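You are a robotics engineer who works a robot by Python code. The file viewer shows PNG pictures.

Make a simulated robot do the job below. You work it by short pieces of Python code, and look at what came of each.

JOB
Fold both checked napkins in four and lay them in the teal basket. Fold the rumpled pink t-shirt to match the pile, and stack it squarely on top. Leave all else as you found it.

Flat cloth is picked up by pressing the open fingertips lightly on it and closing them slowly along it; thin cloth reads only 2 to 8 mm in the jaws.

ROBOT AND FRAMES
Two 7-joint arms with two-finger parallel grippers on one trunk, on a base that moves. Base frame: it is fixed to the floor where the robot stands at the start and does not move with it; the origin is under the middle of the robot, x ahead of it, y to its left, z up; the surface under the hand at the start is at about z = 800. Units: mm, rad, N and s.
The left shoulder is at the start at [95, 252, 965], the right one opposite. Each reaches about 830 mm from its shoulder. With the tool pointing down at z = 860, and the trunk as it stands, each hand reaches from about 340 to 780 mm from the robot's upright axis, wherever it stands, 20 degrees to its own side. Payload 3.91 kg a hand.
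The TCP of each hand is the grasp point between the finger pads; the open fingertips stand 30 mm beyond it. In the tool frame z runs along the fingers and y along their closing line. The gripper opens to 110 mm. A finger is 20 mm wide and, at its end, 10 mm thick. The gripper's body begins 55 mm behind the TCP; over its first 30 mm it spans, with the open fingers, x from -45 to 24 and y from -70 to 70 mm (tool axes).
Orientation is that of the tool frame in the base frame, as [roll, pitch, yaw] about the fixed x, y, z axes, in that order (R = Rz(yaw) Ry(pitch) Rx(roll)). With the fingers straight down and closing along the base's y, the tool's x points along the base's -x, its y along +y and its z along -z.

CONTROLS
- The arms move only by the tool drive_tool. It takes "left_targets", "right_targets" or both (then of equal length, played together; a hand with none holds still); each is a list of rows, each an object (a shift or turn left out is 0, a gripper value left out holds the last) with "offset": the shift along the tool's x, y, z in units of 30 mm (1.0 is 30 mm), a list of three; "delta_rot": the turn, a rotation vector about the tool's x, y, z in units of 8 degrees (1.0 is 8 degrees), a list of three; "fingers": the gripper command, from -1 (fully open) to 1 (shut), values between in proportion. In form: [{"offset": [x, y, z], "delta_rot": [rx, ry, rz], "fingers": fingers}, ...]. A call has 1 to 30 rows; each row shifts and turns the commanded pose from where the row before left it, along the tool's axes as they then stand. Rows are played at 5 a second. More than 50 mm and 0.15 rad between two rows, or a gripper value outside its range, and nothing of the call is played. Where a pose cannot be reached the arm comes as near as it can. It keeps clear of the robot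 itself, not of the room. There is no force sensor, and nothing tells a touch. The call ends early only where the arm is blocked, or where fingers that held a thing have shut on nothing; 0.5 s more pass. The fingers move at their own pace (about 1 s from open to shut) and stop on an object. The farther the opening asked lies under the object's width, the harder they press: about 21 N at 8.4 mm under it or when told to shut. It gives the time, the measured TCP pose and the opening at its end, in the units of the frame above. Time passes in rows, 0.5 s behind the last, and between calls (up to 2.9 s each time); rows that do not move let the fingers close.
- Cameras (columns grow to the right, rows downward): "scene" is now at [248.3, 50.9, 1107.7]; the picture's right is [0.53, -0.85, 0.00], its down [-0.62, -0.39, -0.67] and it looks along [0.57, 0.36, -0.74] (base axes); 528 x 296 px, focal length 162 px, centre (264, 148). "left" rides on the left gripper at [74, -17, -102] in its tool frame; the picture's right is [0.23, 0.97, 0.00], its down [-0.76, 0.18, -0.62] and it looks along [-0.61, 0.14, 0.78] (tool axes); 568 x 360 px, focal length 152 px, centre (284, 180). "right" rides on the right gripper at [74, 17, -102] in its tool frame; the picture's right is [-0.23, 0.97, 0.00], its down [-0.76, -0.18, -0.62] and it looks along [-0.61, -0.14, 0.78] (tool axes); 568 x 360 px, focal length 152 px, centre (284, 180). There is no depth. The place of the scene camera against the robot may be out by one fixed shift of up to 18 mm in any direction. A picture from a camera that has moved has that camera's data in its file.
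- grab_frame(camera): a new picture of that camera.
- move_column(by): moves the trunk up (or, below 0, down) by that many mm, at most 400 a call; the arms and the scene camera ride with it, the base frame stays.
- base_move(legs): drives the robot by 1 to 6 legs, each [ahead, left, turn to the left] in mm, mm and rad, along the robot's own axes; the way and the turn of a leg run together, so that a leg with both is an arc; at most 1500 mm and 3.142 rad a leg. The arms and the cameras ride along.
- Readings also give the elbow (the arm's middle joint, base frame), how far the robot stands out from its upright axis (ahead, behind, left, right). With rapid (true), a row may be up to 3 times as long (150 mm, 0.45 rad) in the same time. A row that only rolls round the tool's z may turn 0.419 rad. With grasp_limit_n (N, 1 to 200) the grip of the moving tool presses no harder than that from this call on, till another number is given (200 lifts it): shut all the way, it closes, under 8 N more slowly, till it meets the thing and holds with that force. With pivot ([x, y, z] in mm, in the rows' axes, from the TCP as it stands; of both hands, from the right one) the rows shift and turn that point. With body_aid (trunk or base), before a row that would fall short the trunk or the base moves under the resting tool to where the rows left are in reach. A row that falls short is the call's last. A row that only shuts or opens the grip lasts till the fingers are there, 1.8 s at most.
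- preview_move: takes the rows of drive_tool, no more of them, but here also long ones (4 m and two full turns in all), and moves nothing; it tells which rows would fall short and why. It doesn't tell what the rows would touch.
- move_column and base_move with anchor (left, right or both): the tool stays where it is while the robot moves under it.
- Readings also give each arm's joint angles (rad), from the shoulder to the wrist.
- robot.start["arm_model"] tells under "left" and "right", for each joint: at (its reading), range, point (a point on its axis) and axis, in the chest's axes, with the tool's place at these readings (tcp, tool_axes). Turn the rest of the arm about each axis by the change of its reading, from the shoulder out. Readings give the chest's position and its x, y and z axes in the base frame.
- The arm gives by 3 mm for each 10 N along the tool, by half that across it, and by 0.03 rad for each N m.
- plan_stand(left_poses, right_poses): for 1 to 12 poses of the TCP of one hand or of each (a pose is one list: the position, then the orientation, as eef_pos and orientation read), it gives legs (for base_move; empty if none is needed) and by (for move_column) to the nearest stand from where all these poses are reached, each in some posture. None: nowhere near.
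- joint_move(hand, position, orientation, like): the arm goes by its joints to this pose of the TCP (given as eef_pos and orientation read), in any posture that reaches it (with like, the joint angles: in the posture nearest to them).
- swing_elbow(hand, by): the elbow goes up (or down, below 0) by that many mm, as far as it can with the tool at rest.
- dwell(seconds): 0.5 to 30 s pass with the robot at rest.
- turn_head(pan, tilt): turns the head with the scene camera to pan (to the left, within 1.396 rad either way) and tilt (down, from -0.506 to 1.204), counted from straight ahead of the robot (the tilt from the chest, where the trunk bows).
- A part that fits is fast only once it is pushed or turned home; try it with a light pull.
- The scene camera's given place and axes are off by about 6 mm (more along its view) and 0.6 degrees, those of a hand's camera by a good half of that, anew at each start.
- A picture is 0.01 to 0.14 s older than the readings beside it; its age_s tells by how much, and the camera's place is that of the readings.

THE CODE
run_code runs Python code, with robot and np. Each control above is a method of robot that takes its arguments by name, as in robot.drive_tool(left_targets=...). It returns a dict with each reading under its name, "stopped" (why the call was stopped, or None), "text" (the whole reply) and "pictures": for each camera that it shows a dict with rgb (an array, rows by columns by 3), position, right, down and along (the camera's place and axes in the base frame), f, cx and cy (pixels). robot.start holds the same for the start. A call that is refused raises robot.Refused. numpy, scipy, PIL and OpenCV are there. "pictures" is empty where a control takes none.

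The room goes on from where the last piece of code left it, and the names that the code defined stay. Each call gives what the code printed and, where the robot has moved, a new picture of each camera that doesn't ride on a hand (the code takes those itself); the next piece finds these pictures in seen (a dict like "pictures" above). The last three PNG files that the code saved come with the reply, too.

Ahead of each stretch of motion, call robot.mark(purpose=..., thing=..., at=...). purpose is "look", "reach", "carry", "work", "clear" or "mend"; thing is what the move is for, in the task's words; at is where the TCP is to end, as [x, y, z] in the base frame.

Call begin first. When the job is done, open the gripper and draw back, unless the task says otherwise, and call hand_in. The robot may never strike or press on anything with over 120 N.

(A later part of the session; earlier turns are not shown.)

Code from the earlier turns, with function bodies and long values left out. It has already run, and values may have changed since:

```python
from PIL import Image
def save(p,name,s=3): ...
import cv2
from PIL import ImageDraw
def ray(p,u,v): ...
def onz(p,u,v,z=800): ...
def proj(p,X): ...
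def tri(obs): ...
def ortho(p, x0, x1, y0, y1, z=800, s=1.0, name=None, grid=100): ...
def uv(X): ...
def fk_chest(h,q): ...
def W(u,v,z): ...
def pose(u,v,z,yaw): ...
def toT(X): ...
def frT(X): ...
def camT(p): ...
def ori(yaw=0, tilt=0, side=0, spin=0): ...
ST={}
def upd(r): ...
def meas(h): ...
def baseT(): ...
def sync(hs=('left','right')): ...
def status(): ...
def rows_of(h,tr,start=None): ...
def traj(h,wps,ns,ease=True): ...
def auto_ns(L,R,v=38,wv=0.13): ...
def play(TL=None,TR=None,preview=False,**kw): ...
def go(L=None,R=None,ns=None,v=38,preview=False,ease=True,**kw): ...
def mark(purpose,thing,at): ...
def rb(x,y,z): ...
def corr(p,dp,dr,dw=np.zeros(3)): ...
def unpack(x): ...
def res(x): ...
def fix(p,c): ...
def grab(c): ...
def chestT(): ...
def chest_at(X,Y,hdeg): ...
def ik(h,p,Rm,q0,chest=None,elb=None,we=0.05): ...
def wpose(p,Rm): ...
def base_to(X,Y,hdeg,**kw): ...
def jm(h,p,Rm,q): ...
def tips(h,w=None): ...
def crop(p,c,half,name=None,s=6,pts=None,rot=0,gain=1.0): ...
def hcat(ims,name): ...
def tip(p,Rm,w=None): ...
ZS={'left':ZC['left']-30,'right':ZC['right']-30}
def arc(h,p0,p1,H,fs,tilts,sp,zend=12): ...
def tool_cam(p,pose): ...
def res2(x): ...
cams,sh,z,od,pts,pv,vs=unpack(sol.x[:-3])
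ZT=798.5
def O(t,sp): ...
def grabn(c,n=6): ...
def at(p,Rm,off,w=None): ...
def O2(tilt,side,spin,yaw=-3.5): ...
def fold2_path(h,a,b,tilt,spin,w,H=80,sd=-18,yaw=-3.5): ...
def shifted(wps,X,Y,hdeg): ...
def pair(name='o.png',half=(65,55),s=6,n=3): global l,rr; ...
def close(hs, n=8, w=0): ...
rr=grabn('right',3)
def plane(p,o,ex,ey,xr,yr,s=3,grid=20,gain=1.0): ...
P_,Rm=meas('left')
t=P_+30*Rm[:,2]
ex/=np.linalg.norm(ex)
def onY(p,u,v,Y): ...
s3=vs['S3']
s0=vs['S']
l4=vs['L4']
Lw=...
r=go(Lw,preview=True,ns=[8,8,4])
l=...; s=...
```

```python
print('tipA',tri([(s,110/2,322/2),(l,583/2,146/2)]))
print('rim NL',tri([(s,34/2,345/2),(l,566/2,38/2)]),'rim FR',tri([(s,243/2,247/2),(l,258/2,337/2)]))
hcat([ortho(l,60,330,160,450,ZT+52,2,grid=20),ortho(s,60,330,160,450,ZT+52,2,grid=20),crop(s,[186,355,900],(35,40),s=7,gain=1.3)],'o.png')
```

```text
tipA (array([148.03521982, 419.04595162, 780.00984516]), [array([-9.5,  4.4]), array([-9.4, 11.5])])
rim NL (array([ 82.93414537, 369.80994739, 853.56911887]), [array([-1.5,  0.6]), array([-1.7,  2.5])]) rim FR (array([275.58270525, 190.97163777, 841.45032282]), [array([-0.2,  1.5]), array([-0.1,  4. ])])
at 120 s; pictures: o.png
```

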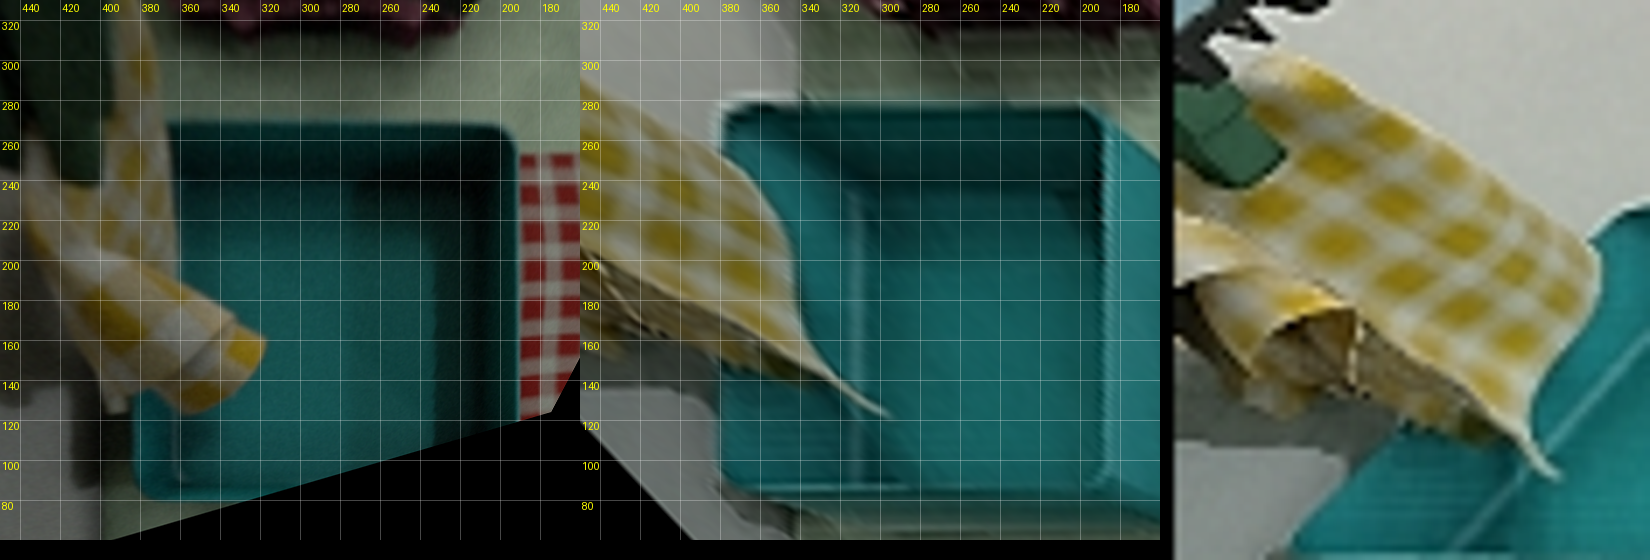

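```python
mark("carry","yellow napkin",[191,234,842])
zl=ZS['left']
Lw=[tip([191,330,zl+155],ori(0,0,20,0)),tip([191,331,zl+122],ori(0,0,20,0)),tip([191,300,zl+82],ori(0,0,18,0)),tip([191,265,zl+44],ori(0,0,14,0)),tip([191,238,zl+17],ori(0,0,8,0))]
r=go(Lw,preview=True,ns=[2,3,3,3,3])
if 'every row' in r['text']:
    go(Lw[:2],ns=[2,3]);status();l1=grab('left');s1=grab('scene')
    if toT(ST['left_elbow'])[1]<275: go(Lw[2:],ns=[3,3,3]);status()
    l=grabn('left',3);s=grabn('scene',3)
    hcat([crop(l1,[191,331,850],(100,100),s=3,gain=1.6),crop(s1,[186,330,850],(40,40),s=7,gain=1.3)],'o1.png')
    hcat([crop(l,[177,290,810],(120,100),s=3,gain=1.6),ortho(l,60,330,160,450,zl+8,2,grid=20)],'o.png')
```

```text
PREVIEW every row is in reach
left tcp [191.1 320.6 947.8] cmd-meas [-0.1  0.2 -0.2] dang 0.002 w 2.6 elb [-117.  255. 1121.] q [ 2.07  1.24 -1.56  1.33  1.22 -1.62  0.08]
right tcp [ 158.2 -563.8  960.4] cmd-meas [ 0.  -0.4 -0.1] dang 0.002 w 43.2 elb [ -32. -804. 1117.] q [ 2.03  0.94 -1.44  1.94  1.59 -1.68 -0.57]
base [-324. -303.] -0.3 out [560.0, 300.0, 660.0, 570.0] chest [-272. -302. 1129.] t 121.3
left tcp [191.  233.8 844.4] cmd-meas [-0.  -0.  -0.3] dang 0.005 w 2.6 elb [-109.  249. 1093.] q [ 1.89  1.2  -1.6   1.44  1.4  -1.41  0.26]
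right tcp [ 158.1 -563.9  960.3] cmd-meas [ 0.1 -0.4  0. ] dang 0.002 w 43.2 elb [ -32. -804. 1116.] q [ 2.03  0.94 -1.44  1.94  1.59 -1.68 -0.57]
base [-324. -303.] -0.3 out [560.0, 300.0, 610.0, 570.0] chest [-272. -302. 1129.] t 123.7
at 124 s; pictures: scene, o1.png, o.png
```

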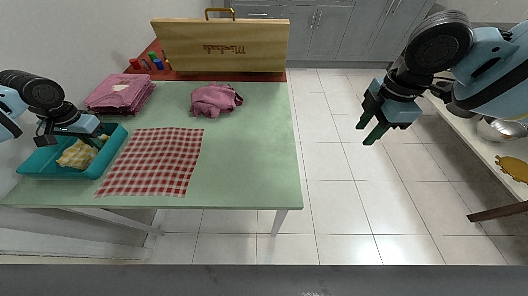

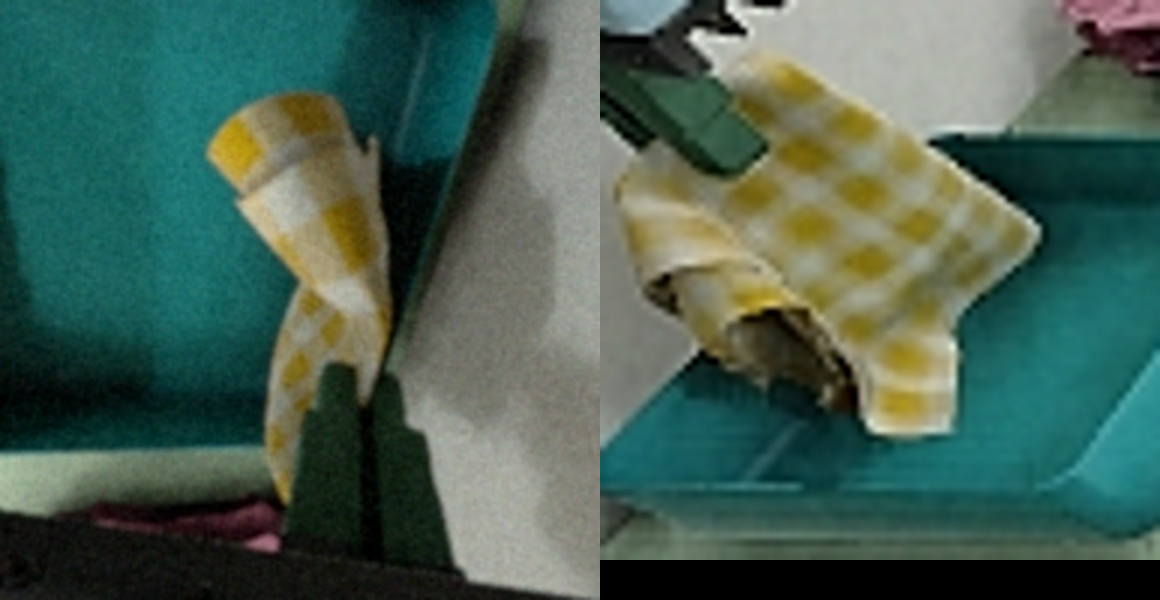

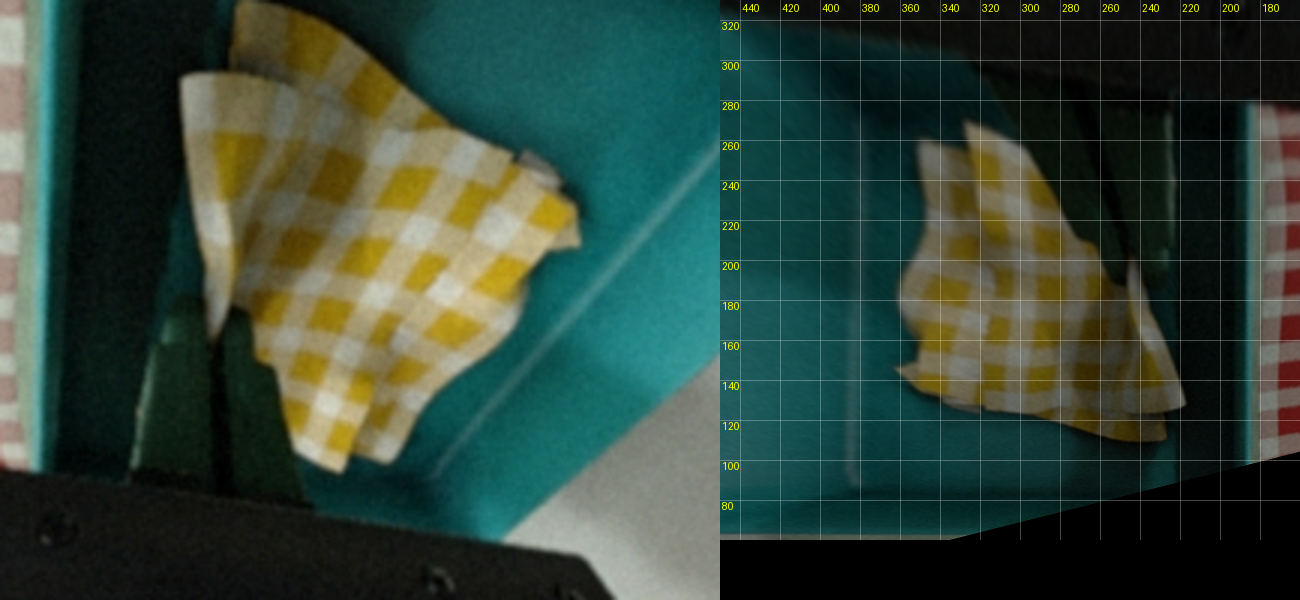

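```python
mark("clear","yellow napkin",[150,200,950])
Lw=[tip([191,232,zl+9],ori(0,0,4,0)),tip([191,230,zl+9],ori(0,0,2,0),18),tip([191,228,zl+45],ori(0,0,0,0),18),tip([165,235,zl+110],ori(0,0,0,0),30)]
go(Lw,ns=[2,2,3,3]);status()
l=grabn('left',4);s=grabn('scene',3)
hcat([crop(l,[177,290,810],(70,60),s=6,gain=1.6),ortho(l,60,330,160,450,zl+8,2.5,grid=20)],'o.png');crop(s,[177,290,810],(50,30),'s.png',s=10,gain=1.3)
```

```text
left tcp [164.4 235.4 938.4] cmd-meas [ 0.6 -0.4 -1. ] dang 0.002 w 30.4 elb [-143.  265. 1118.] q [ 2.04  1.32 -1.51  1.52  1.56 -1.6   0.2 ]
right tcp [ 158.  -564.   960.3] cmd-meas [ 0.2 -0.3  0. ] dang 0.002 w 43.2 elb [ -32. -804. 1116.] q [ 2.03  0.94 -1.44  1.94  1.59 -1.68 -0.57]
base [-324. -303.] -0.3 out [540.0, 300.0, 630.0, 570.0] chest [-272. -302. 1129.] t 126.2
at 126 s; pictures: scene, o.png, s.png
```

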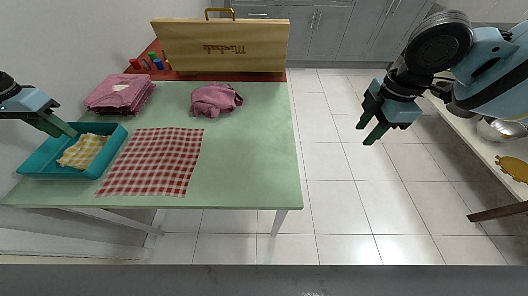

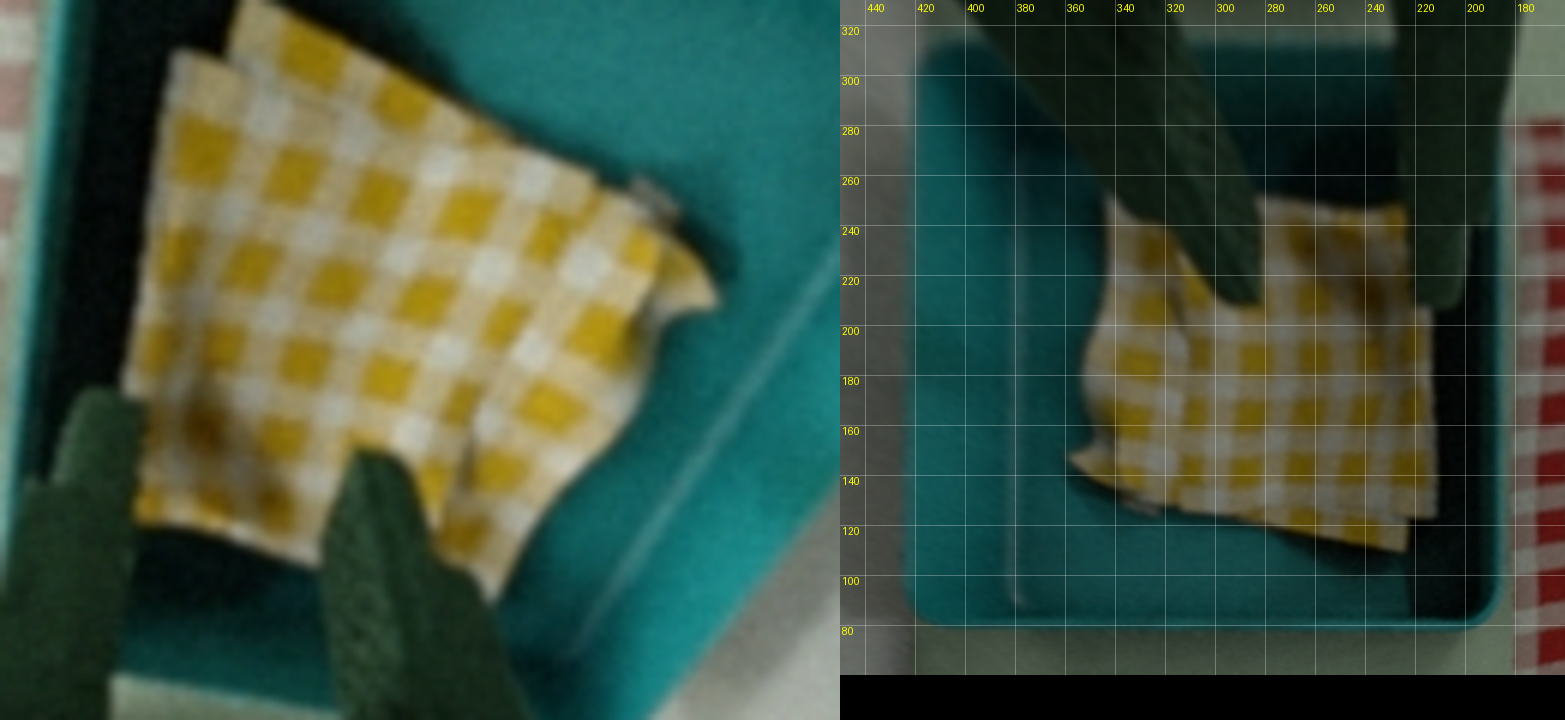

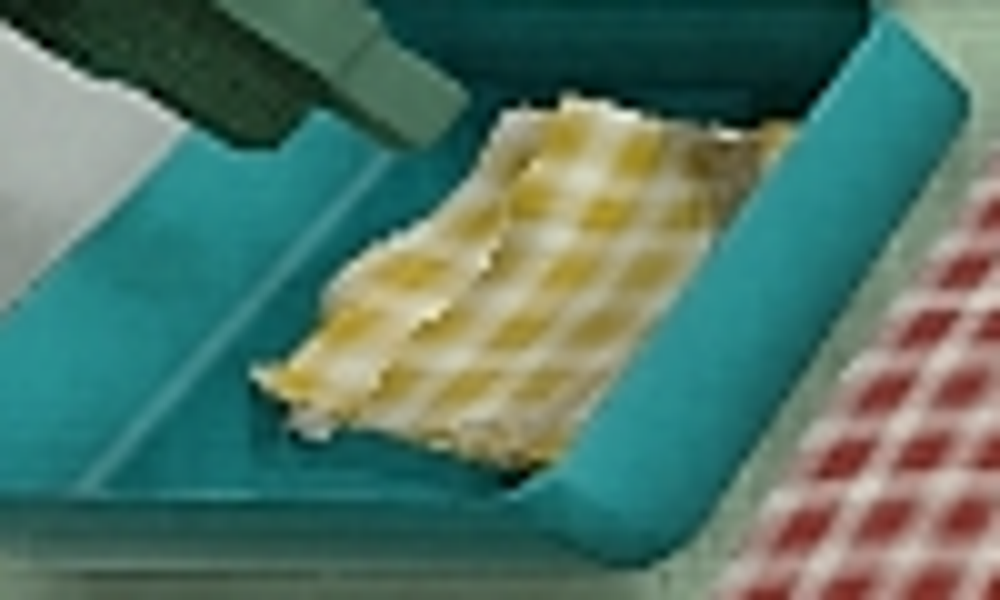

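```python
def edge_fold(h,Y,sp,x0,x1,H=95,w=None,t0=78,t1=-8,yaw=0,Y1=None,side=0):
    Y1=Y if Y1 is None else Y1;o=[]
    for f in[.15,.3,.5,.7,.85,1]:
        an=np.pi*f;k=(1-np.cos(an))/2
        o.append(tip([x0+(x1-x0)*k,Y+(Y1-Y)*k,ZS[h]+H*np.sin(an)+10*f],ori(yaw,t0+(t1-t0)*min(1,f*1.25),side,sp),w))
    return o
Lw=[tip([130,-105,900],ori(0,20,0,-80)),tip([-50,-105,830],ori(0,70,0,-90)),tip([8,-105,797],ori(0,78,0,-90))]+edge_fold('left',-105,-90,8,220)
Rw=[tip([100,-400,900],ori(0,20,0,90)),tip([-50,-335,830],ori(0,70,0,90)),tip([8,-335,797],ori(0,78,0,90))]+edge_fold('right',-335,90,8,220)
for stand in[(-324,-303,0),(-380,-260,0),(-420,-260,0)]:
    print(stand);r=go(shifted(Lw,*stand),shifted(Rw,*stand),ns=[5,5,2,2,2,2,2,2,2],preview=True)
    for h,ws in(('left',Lw),('right',Rw)):
        q=np.array(ST[h+'_joint angles'])
        for w in(ws[1],ws[2],ws[-1]):
            q,e,el=ik(h,w[0],w[1],q,chest_at(*stand));print(h,q.round(2),round(e),el.round())
s=grabn('scene',3);ortho(s,0,330,-120,220,ZT,3,'o.png',grid=20)
```

```text
(-324, -303, 0)
PREVIEW left hand would fall short: row 7, 8, 9, 10, 11, 12, 13, 14, 15, 16, 17, 18 (row 7: joint 4 at its end (1 is at the shoulder); short by 49.0 mm and 0.175 rad; another posture of the arm reaches the last pose; with body_aid the robot looks for a place from which the rows are in reach)
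right hand would fall short: row 7, 8, 9, 10, 11, 12, 13, 14 (row 7: joint 4 at its end (1 is at the shoulder); short by 12.0 mm and 0.052 rad; another posture of the arm reaches the last pose; with body_aid the robot looks for a place from which the rows are in reach)
left [ 1.03  0.78 -2.17  2.5  -1.22 -2.    0.09] 28 [-142.  168.  893.]
left [ 1.15  0.84 -2.1   2.41 -1.08 -1.84  0.22] 0 [-123.  182.  919.]
left [ 1.42  0.42 -0.8   1.46  0.99 -2.   -0.85] 0 [  6.  66. 946.]
right [ 0.76  0.27 -1.79  2.34 -1.14 -2.   -0.34] 0 [-172. -613.  800.]
right [ 0.84  0.34 -1.74  2.16 -1.11 -1.83 -0.14] 0 [-146. -636.  813.]
right [ 1.47  0.03 -0.84  1.24  0.84 -2.   -0.7 ] 0 [  35. -541.  949.]
(-380, -260, 0)
PREVIEW left hand would fall short: row 8, 9, 10, 11, 12, 13, 14, 15, 16 (row 8: joint 4 at its end (1 is at the shoulder); short by 43.0 mm and 0.14 rad; another posture of the arm reaches the last pose; with body_aid the robot looks for a place from which the rows are in reach)
right hand would fall short: row 8, 9, 10, 11, 12, 13 (row 8: joint 4 at its end (1 is at the shoulder); short by 31.0 mm and 0.122 rad; another posture of the arm reaches the last pose; with body_aid the robot looks for a place from which the rows are in reach)
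left [ 1.17  0.66 -2.02  2.5  -0.89 -2.    0.05] 14 [-146.  175.  893.]
left [ 1.24  0.7  -1.99  2.32 -0.87 -1.81  0.2 ] 0 [-137.  188.  911.]
left [ 1.53  0.2  -0.79  1.09  0.86 -1.94 -0.98] 0 [-16.  40. 970.]
right [ 0.99  0.43 -1.79  2.42 -0.9  -2.   -0.19] 0 [-164. -622.  839.]
right [ 1.05  0.48 -1.77  2.21 -0.91 -1.81 -0.  ] 0 [-150. -638.  854.]
right [ 1.51 -0.04 -0.61  0.98  0.6  -1.98 -0.99] 0 [ -14. -480.  964.]
(-420, -260, 0)
PREVIEW left hand would fall short: row 9, 10 (row 9: joint 4 at its end (1 is at the shoulder); short by 50.0 mm and 0.175 rad; another posture of the arm reaches the last pose; with body_aid the robot looks for a place from which the rows are in reach)
left [ 1.44  0.64 -2.11  2.5  -0.63 -2.    0.22] 4 [-132.  172.  942.]
left [ 1.47  0.65 -2.12  2.27 -0.69 -1.83  0.34] 0 [-128.  174.  949.]
left [ 1.68  0.12 -0.9   0.76  0.92 -1.8  -1.1 ] 0 [ -35.   11. 1013.]
right [ 1.17  0.44 -1.81  2.39 -0.7  -2.   -0.06] 0 [-156. -625.  871.]
right [ 1.21  0.47 -1.82  2.15 -0.76 -1.8   0.1 ] 0 [-149. -636.  882.]
right [ 1.69 -0.11 -0.67  0.57  0.65 -1.8  -1.11] 0 [ -34. -454. 1022.]
at 126 s; pictures: scene, o.png
```

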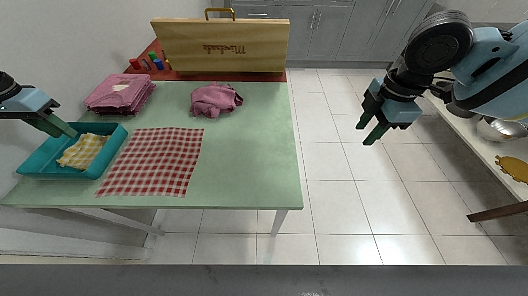

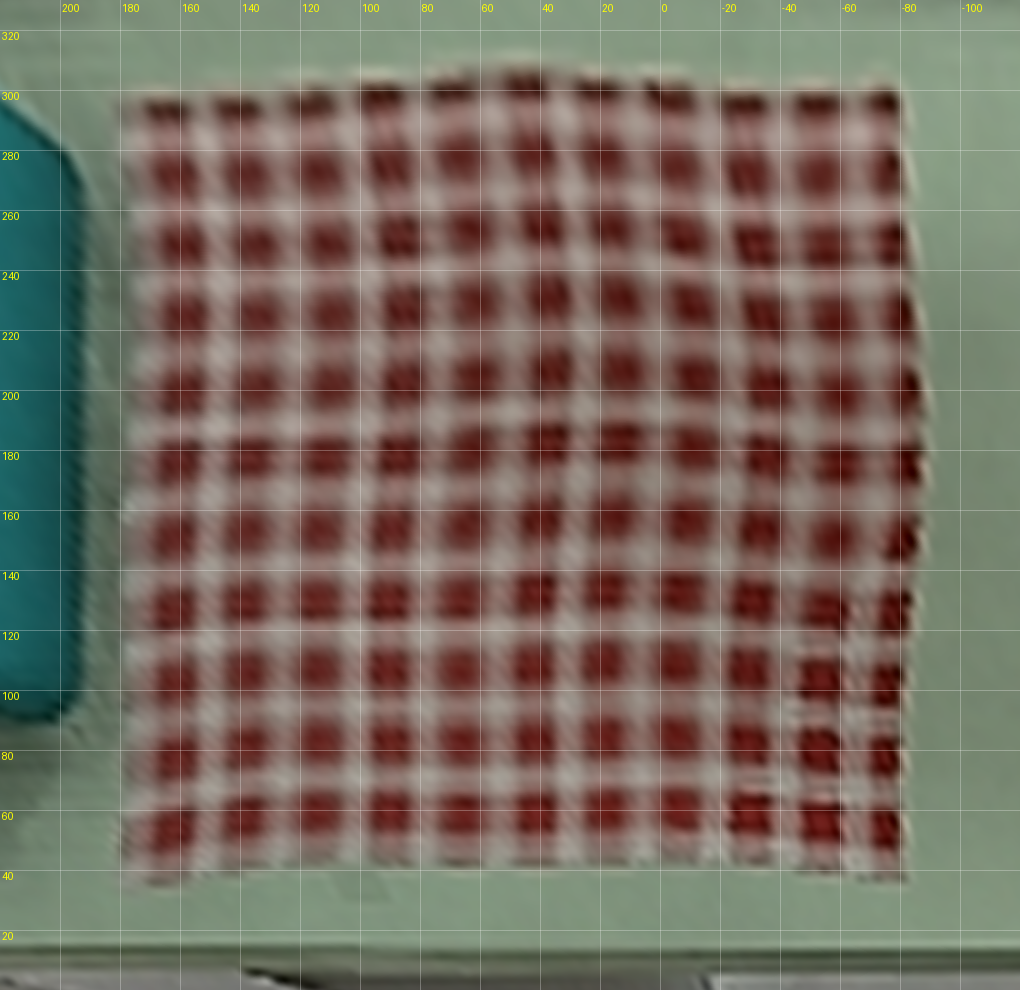

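```python
mark("reach","red napkin",[150,-40,826])
Lw=[tip([160,100,zl+95],ori(0,0,0,-45),70),tip([150,-40,zl+20],ori(0,0,0,-90),110),tip([150,-40,zl-1.5],ori(0,0,0,-90),110)]
r=go(Lw+[tip([95,-315,zl-1.5],ori(0,0,0,-90),110)],preview=True,ns=[7,7,3,8])
if 'every row' in r['text']:
    go(Lw,ns=[7,7,3]);status()
```

```text
PREVIEW every row is in reach
left tcp [149.8 -39.9 827.4] cmd-meas [ 0.2 -0.1 -1.5] dang 0.003 w 110.0 elb [ -36.  200. 1074.] q [ 1.87  0.93 -1.64  1.92  1.39 -1.4  -0.56]
right tcp [ 158.  -563.9  960.4] cmd-meas [ 0.2 -0.4 -0.1] dang 0.002 w 43.2 elb [ -32. -804. 1116.] q [ 2.03  0.94 -1.44  1.94  1.59 -1.68 -0.57]
base [-324. -303.] -0.3 out [540.0, 300.0, 570.0, 570.0] chest [-272. -302. 1129.] t 129.9
at 130 s; pictures: scene
```

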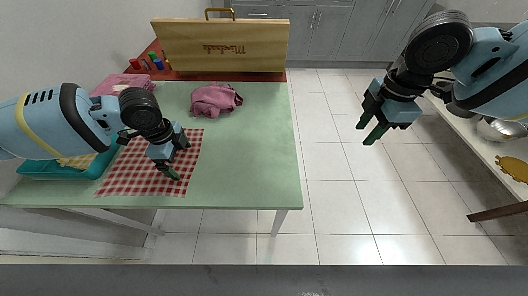

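```python
mark("work","red napkin",[95,-315,826])
go([tip([140,-160,zl-1.8],ori(0,0,0,-90)),tip([95,-315,zl-1.8],ori(0,0,0,-90))],ns=[6,8]);status()
s=grabn('scene',3);l=grabn('left',3);hcat([ortho(s,-50,290,-400,-60,ZT,2.2,grid=20),ortho(l,-50,290,-400,-60,zl,2.2,grid=20)],'o.png')
```

```text
left tcp [  94.6 -314.9  827. ] cmd-meas [ 0.4 -0.1 -1.4] dang 0.004 w 110.0 elb [  69.   -9. 1047.] q [ 1.85  0.21 -1.65  1.78  1.34 -1.5   0.02]
right tcp [ 158.  -563.9  960.3] cmd-meas [ 0.2 -0.4  0. ] dang 0.003 w 43.2 elb [ -32. -804. 1117.] q [ 2.03  0.94 -1.44  1.94  1.59 -1.68 -0.57]
base [-324. -303.] -0.3 out [540.0, 300.0, 350.0, 570.0] chest [-272. -302. 1129.] t 133.2
at 133 s; pictures: scene, o.png
```

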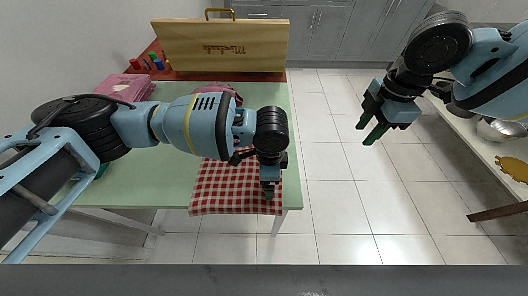

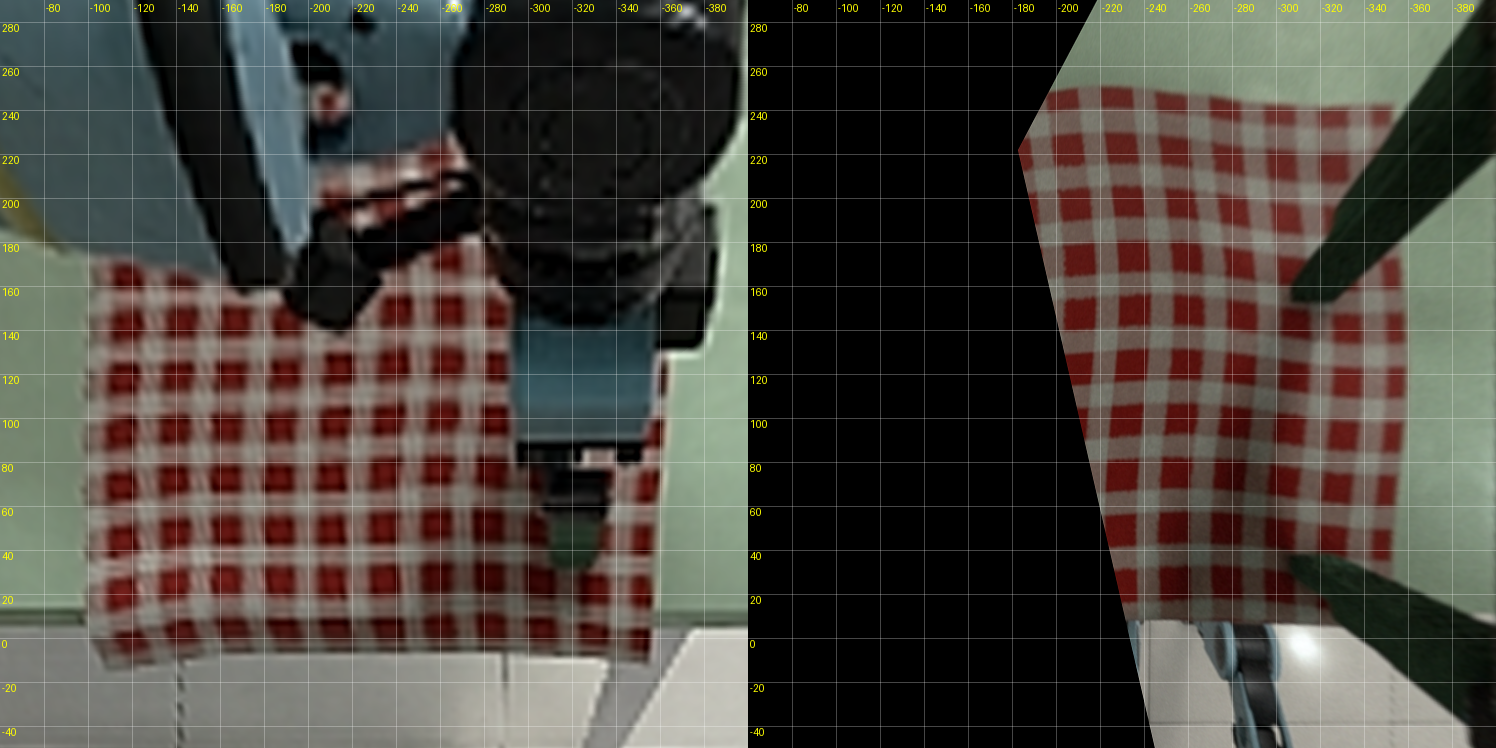

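```python
go([tip([103,-315,zl-1.8],ori(0,0,0,-90)),tip([103,-313,zl+12],ori(0,0,0,-90))],ns=[2,2])
mark("reach","red napkin",[40,-130,900])
go([tip([70,-130,zl+70],ori(0,15,0,-90),44)],ns=[7]);status()
def plan_edge(YL,YR,x1,t0=76,t1=0,xp=-22):
    Lw=[tip([xp,YL,815],ori(0,t0-10,0,-90),44),tip([xp+6,YL,797],ori(0,t0,0,-90)),tip([10,YL,796],ori(0,t0,0,-90))]+edge_fold('left',YL,-90,10,x1,t0=t0,t1=t1)
    Rw=[tip([xp,YR,818],ori(0,t0-10,0,90),44),tip([xp+6,YR,800],ori(0,t0,0,90)),tip([10,YR,799],ori(0,t0,0,90))]+edge_fold('right',YR,90,10,x1,t0=t0,t1=t1)
    return Lw,Rw
Lw,Rw=plan_edge(-113,-341,232)
for stand in[(-400,-230,0),(-415,-230,0),(-430,-230,0)]:
    print(stand);r=go(shifted(Lw,*stand),shifted(Rw,*stand),ns=[10,2,2,2,2,2,2,2,2],preview=True)
s=grabn('scene',3);ortho(s,-50,290,-400,-60,ZT,2.5,'o.png',grid=20)
```

```text
left tcp [  61.7 -130.1  897.4] cmd-meas [ 0.5  0.1 -1. ] dang 0.004 w 43.8 elb [ -10.  178. 1099.] q [ 1.99  0.84 -1.64  2.43  1.18 -1.53  0.03]
right tcp [ 158.  -563.9  960.3] cmd-meas [ 0.2 -0.4  0. ] dang 0.000 w 43.2 elb [ -33. -805. 1116.] q [ 2.03  0.94 -1.44  1.94  1.59 -1.68 -0.57]
base [-324. -303.] -0.3 out [540.0, 300.0, 550.0, 570.0] chest [-272. -302. 1128.] t 136.6
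(-400, -230, 0)
PREVIEW left hand would fall short: row 3, 4, 5, 6, 7, 8, 9, 10, 11, 12, 13, 14, 15, 16 (row 3: joint 4 at its end (1 is at the shoulder); short by 10.0 mm and 0.105 rad; another posture of the arm reaches the last pose; with body_aid the robot looks for a place from which the rows are in reach)
right hand would fall short: row 6, 7, 8, 9, 10, 11, 12, 13, 14, 15, 16 (row 6: joint 4 at its end (1 is at the shoulder); short by 27.0 mm and 0.105 rad; another posture of the arm reaches the last pose; with body_aid the robot looks for a place from which the rows are in reach)
(-415, -230, 0)
PREVIEW left hand would fall short: row 3, 4, 5, 6, 7, 8, 9, 10, 11, 12, 13 (row 3: joint 4 at its end (1 is at the shoulder); short by 9.0 mm and 0.087 rad; another posture of the arm reaches the last pose; with body_aid the robot looks for a place from which the rows are in reach)
right hand would fall short: row 6, 7, 8, 9, 10, 11, 12, 13 (row 6: joint 4 at its end (1 is at the shoulder); short by 15.0 mm and 0.07 rad; another posture of the arm reaches the last pose; with body_aid the robot looks for a place from which the rows are in reach)
(-430, -230, 0)
PREVIEW left hand would fall short: row 3, 4, 5, 6, 7, 8, 9, 10, 11, 12 (row 3: joint 4 at its end (1 is at the shoulder); short by 6.0 mm and 0.07 rad; another posture of the arm reaches the last pose; with body_aid the robot looks for a place from which the rows are in reach)
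right hand would fall short: row 7, 8, 9 (row 7: joint 4 at its end (1 is at the shoulder); short by 24.0 mm and 0.105 rad; another posture of the arm reaches the last pose; with body_aid the robot looks for a place from which the rows are in reach)
at 137 s; pictures: scene, o.png
```

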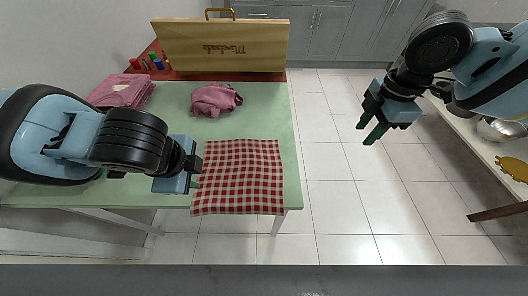

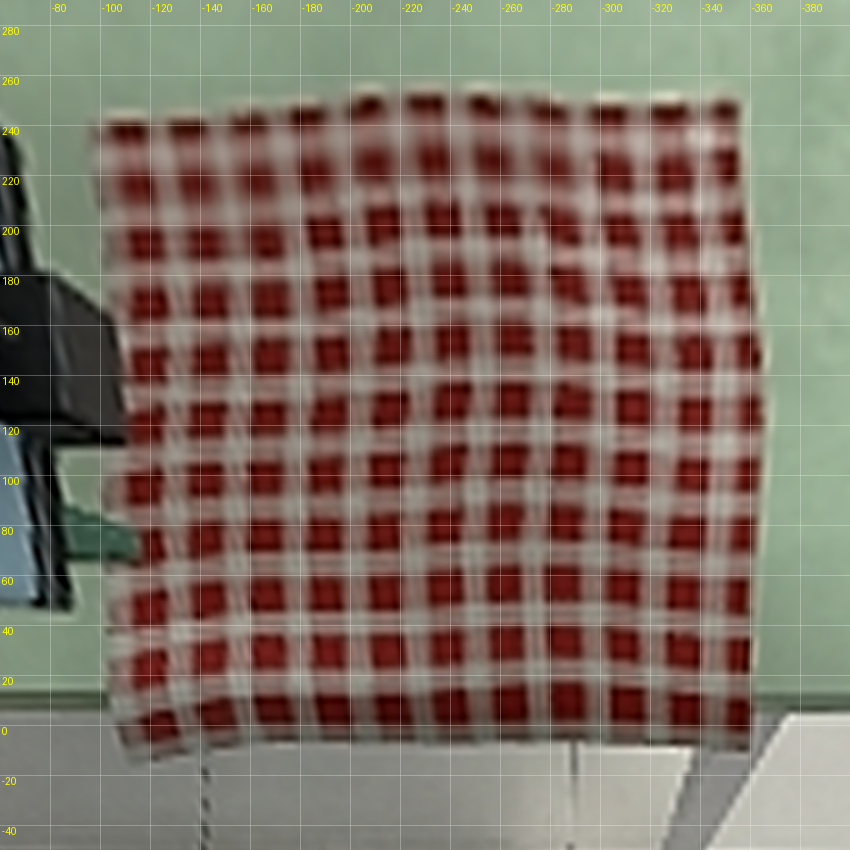

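```python
mark("reach","red napkin",[-45,-115,805])
base_to(-455,-232,0,anchor='both');status()
Lw,Rw=plan_edge(-116,-343,230,t1=3)
r=go(Lw,Rw,ns=[12,2,2,2,2,2,2,2,2],preview=True)
if 'every row' in r['text']:
    go(Lw[:2],Rw[:2],ns=[12,2]);status();pair(half=(80,65),s=5)
```

```text
base stop: None
left tcp [  60.2 -132.2  896.6] cmd-meas [0. 0. 0.] dang 0.000 w 43.8 elb [ -85.  160. 1098.] q [ 2.    0.52 -1.61  1.87  1.24 -1.46 -0.2 ]
right tcp [ 155.2 -565.9  960.9] cmd-meas [0. 0. 0.] dang 0.000 w 43.2 elb [-124. -692. 1120.] q [ 2.05  0.76 -1.45  1.29  1.53 -1.68 -1.05]
base [-458. -233.] 0.3 out [660.0, 300.0, 450.0, 530.0] chest [-405. -232. 1128.] t 140.4
PREVIEW every row is in reach
left tcp [ -45.1 -115.9  804.3] cmd-meas [ 0.  -0.1 -0. ] dang 0.001 w 43.8 elb [-130.  156.  956.] q [ 1.56  0.5  -2.14  2.22 -0.52 -1.89  0.39]
right tcp [ -45.9 -342.6  807.4] cmd-meas [ 0.8 -0.4 -0.1] dang 0.002 w 43.2 elb [-154. -632.  930.] q [ 1.42  0.54 -1.99  2.22 -0.6  -1.83  0.25]
base [-458. -233.] 0.3 out [450.0, 300.0, 460.0, 470.0] chest [-405. -232. 1128.] t 143.6
at 144 s; pictures: scene, o.png
```

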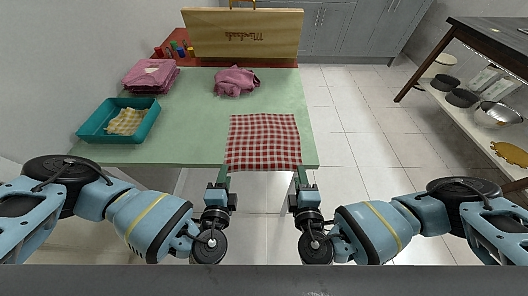

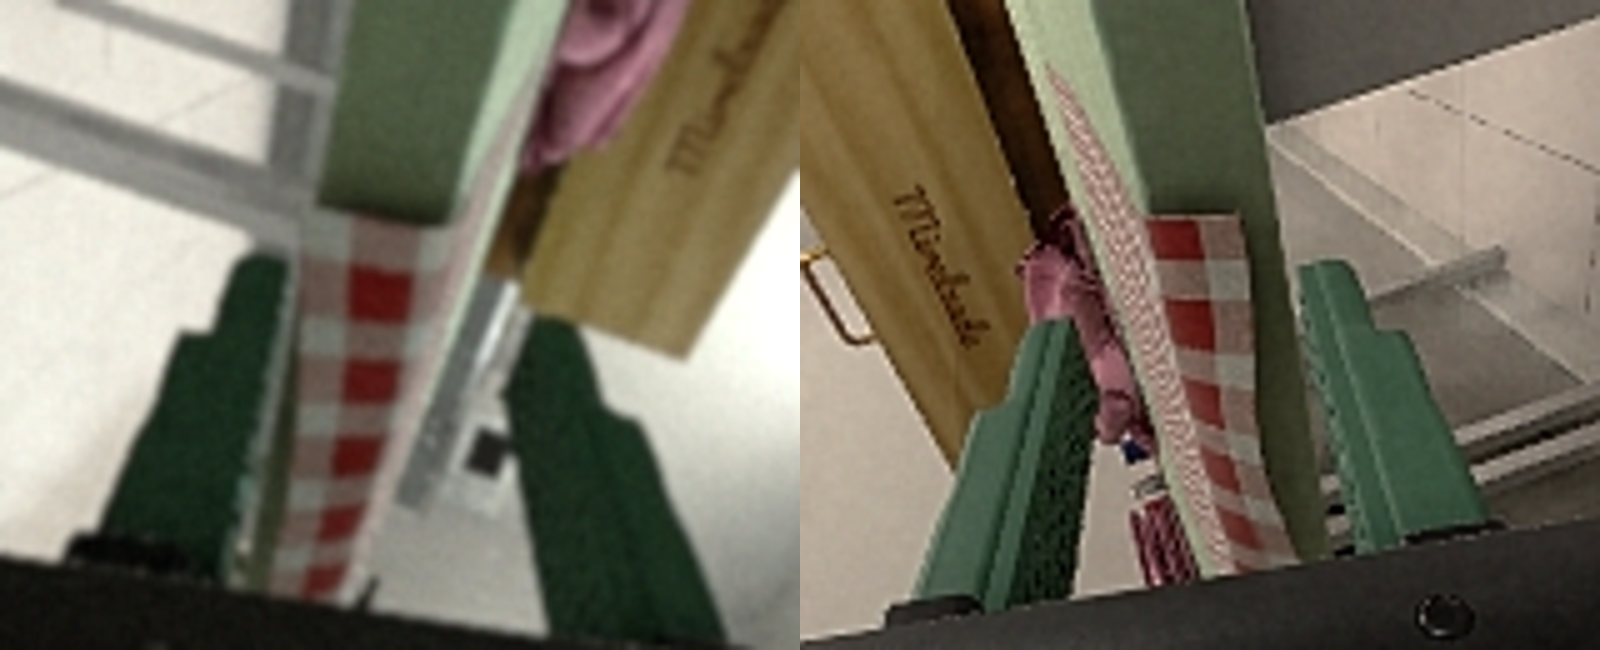

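```python
def uncrop(p,c,half,s,x,y):
    u=proj(p,c)[0];return int(u[0]-half[0])+x/s,int(u[1]-half[1])+y/s
s=grabn('scene',5);crop(s,[0,-230,790],(50,14),'s.png',s=14)
cl=uncrop(l,tips('left').mean(0),(80,65),5,303,208);cr=uncrop(rr,tips('right').mean(0),(80,65),5,440,212)
for Y in(-98,-102,-106):o,d=ray(l,*cl);print('L',(o+d*(Y-o[1])/d[1]).round(1))
for Y in(-353,-357,-361):o,d=ray(rr,*cr);print('R',(o+d*(Y-o[1])/d[1]).round(1))
for nm,p,h,pts_ in[('L',l,'left',[(462,180),(325,160)]),('R',rr,'right',[(340,190),(468,150)])]:
    for a in pts_:
        o,d=ray(p,*uncrop(p,tips(h).mean(0),(80,65),5,*a));print(nm,'table edge at X=12',(o+d*(12-o[0])/d[0]).round(1))
print(l['position'],rr['position'])
```

```text
L [-18.4 -98.  774.2]
L [  -9.2 -102.   771.6]
L [  -0. -106.  769.]
R [   7.1 -353.   782.1]
R [  -2.5 -357.   784.4]
R [ -12.  -361.   786.7]
L table edge at X=12 [ 12.  -94.6 797.9]
L table edge at X=12 [ 12.  -99.4 768.7]
R table edge at X=12 [  12.  -362.7  801.7]
R table edge at X=12 [  12.  -362.4  772.2]
[-145.52388597  -42.6164221   809.62524794] [-151.28991451 -419.42736777  820.2926315 ]
at 144 s; pictures: s.png
```

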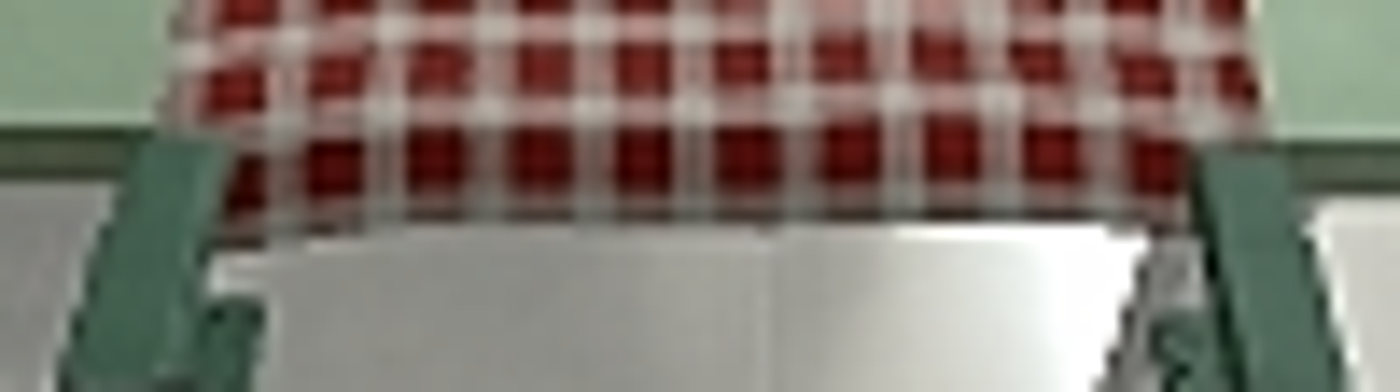

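```python
mark("reach","red napkin",[-25,-118,805])
EL,ER=ori(0,76,0,-90),ori(0,76,0,90)
go([tip([-10,-118,796],EL,70),tip([15,-118,796],EL,70)],[tip([-10,-343,799],ER,52),tip([13,-343,799],ER,52)],ns=[2,3]);status();pair('o1.png',half=(80,65),s=5)
go([tip([6,-118,797],EL,34),tip([-1,-118,798],EL,0)],[tip([9,-343,800],ER,24),tip([5,-343,801],ER,0)],ns=[4,4],ease=False);status();pair(half=(80,65),s=5)
```

```text
left tcp [ -13.3 -118.   802.9] cmd-meas [-0.8  0.   0.4] dang 0.002 w 69.8 elb [-141.  167.  951.] q [ 1.51  0.54 -2.01  2.15 -0.52 -1.76  0.33]
right tcp [ -16.1 -343.3  806. ] cmd-meas [-0.   0.3  0.3] dang 0.002 w 52.2 elb [-154. -637.  934.] q [ 1.43  0.56 -1.92  2.16 -0.56 -1.73  0.25]
base [-458. -233.] 0.3 out [480.0, 300.0, 470.0, 480.0] chest [-405. -232. 1129.] t 145.1
left tcp [ -29.8 -117.9  805.4] cmd-meas [-0.3 -0.1 -0.1] dang 0.002 w 1.9 elb [-146.  170.  942.] q [ 1.48  0.54 -2.01  2.19 -0.55 -1.8   0.3 ]
right tcp [ -23.7 -343.1  808. ] cmd-meas [-0.5  0.1  0.3] dang 0.002 w 1.8 elb [-155. -637.  932.] q [ 1.42  0.56 -1.92  2.18 -0.58 -1.75  0.24]
base [-458. -233.] 0.3 out [460.0, 300.0, 470.0, 480.0] chest [-405. -232. 1128.] t 147.1
at 147 s; pictures: scene, o1.png, o.png
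```

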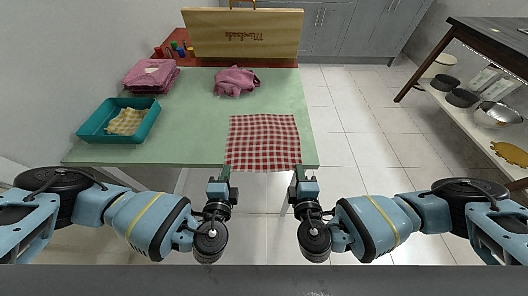

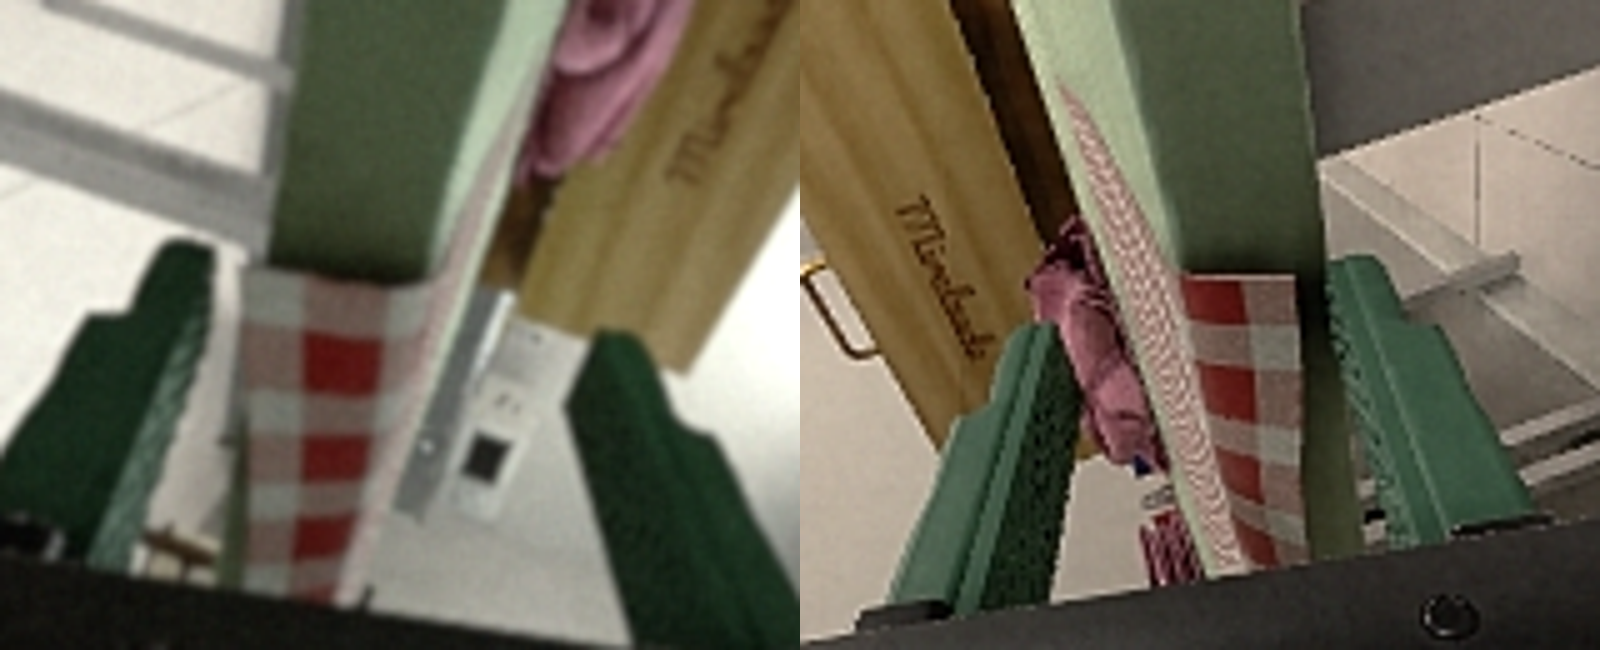

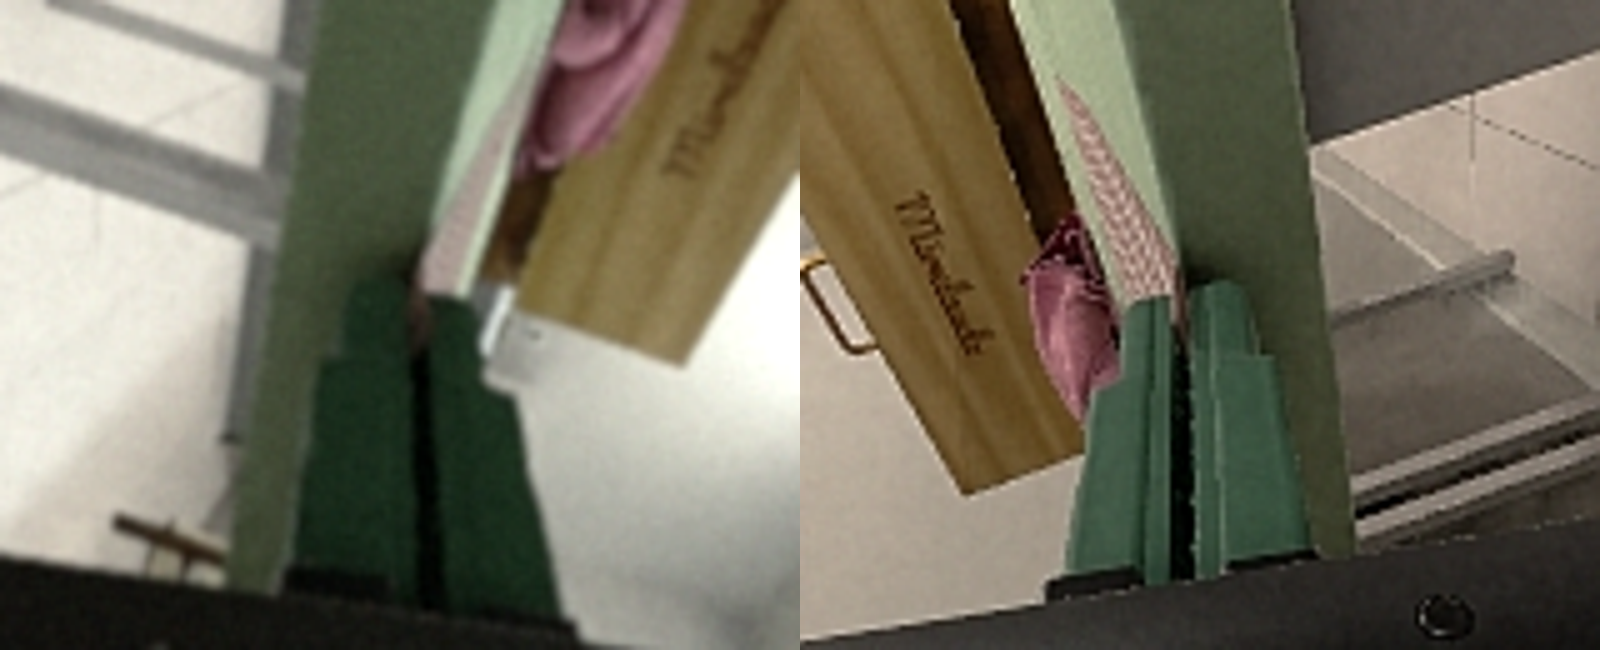

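```python
mark("work","red napkin",[226,-111,838])
Lw=edge_fold('left',-118,-90,-1,226,H=88,t0=76,t1=0,Y1=-112);Rw=edge_fold('right',-343,90,5,234,H=88,t0=76,t1=0,Y1=-338)
r=go(Lw,Rw,ns=[3,3,3,3,3,3],preview=True)
if 'every row' in r['text']:
    go(Lw[:5],Rw[:5],ns=[3,3,3,3,3]);status();pair(half=(80,65),s=5)
    hcat([ortho(l,90,290,-240,-70,ZS['left']+1,3.5,grid=20),ortho(rr,90,290,-390,-220,ZS['right']+1,3.5,grid=20)],'o2.png')
```

```text
PREVIEW every row is in reach
left tcp [ 213.2 -112.3  876.2] cmd-meas [ 0.4  0.  -0.3] dang 0.005 w 1.9 elb [ -58.   35. 1069.] q [ 1.89  0.13 -1.34  0.75  1.31 -1.58 -0.98]
right tcp [ 221.8 -338.   879.8] cmd-meas [-0.3 -0.2 -0.4] dang 0.005 w 1.8 elb [ -56. -471. 1070.] q [ 1.89  0.05 -1.26  0.62  1.23 -1.6  -1.03]
base [-458. -233.] 0.3 out [730.0, 300.0, 340.0, 320.0] chest [-405. -232. 1128.] t 150.7
at 151 s; pictures: scene, o.png, o2.png
```

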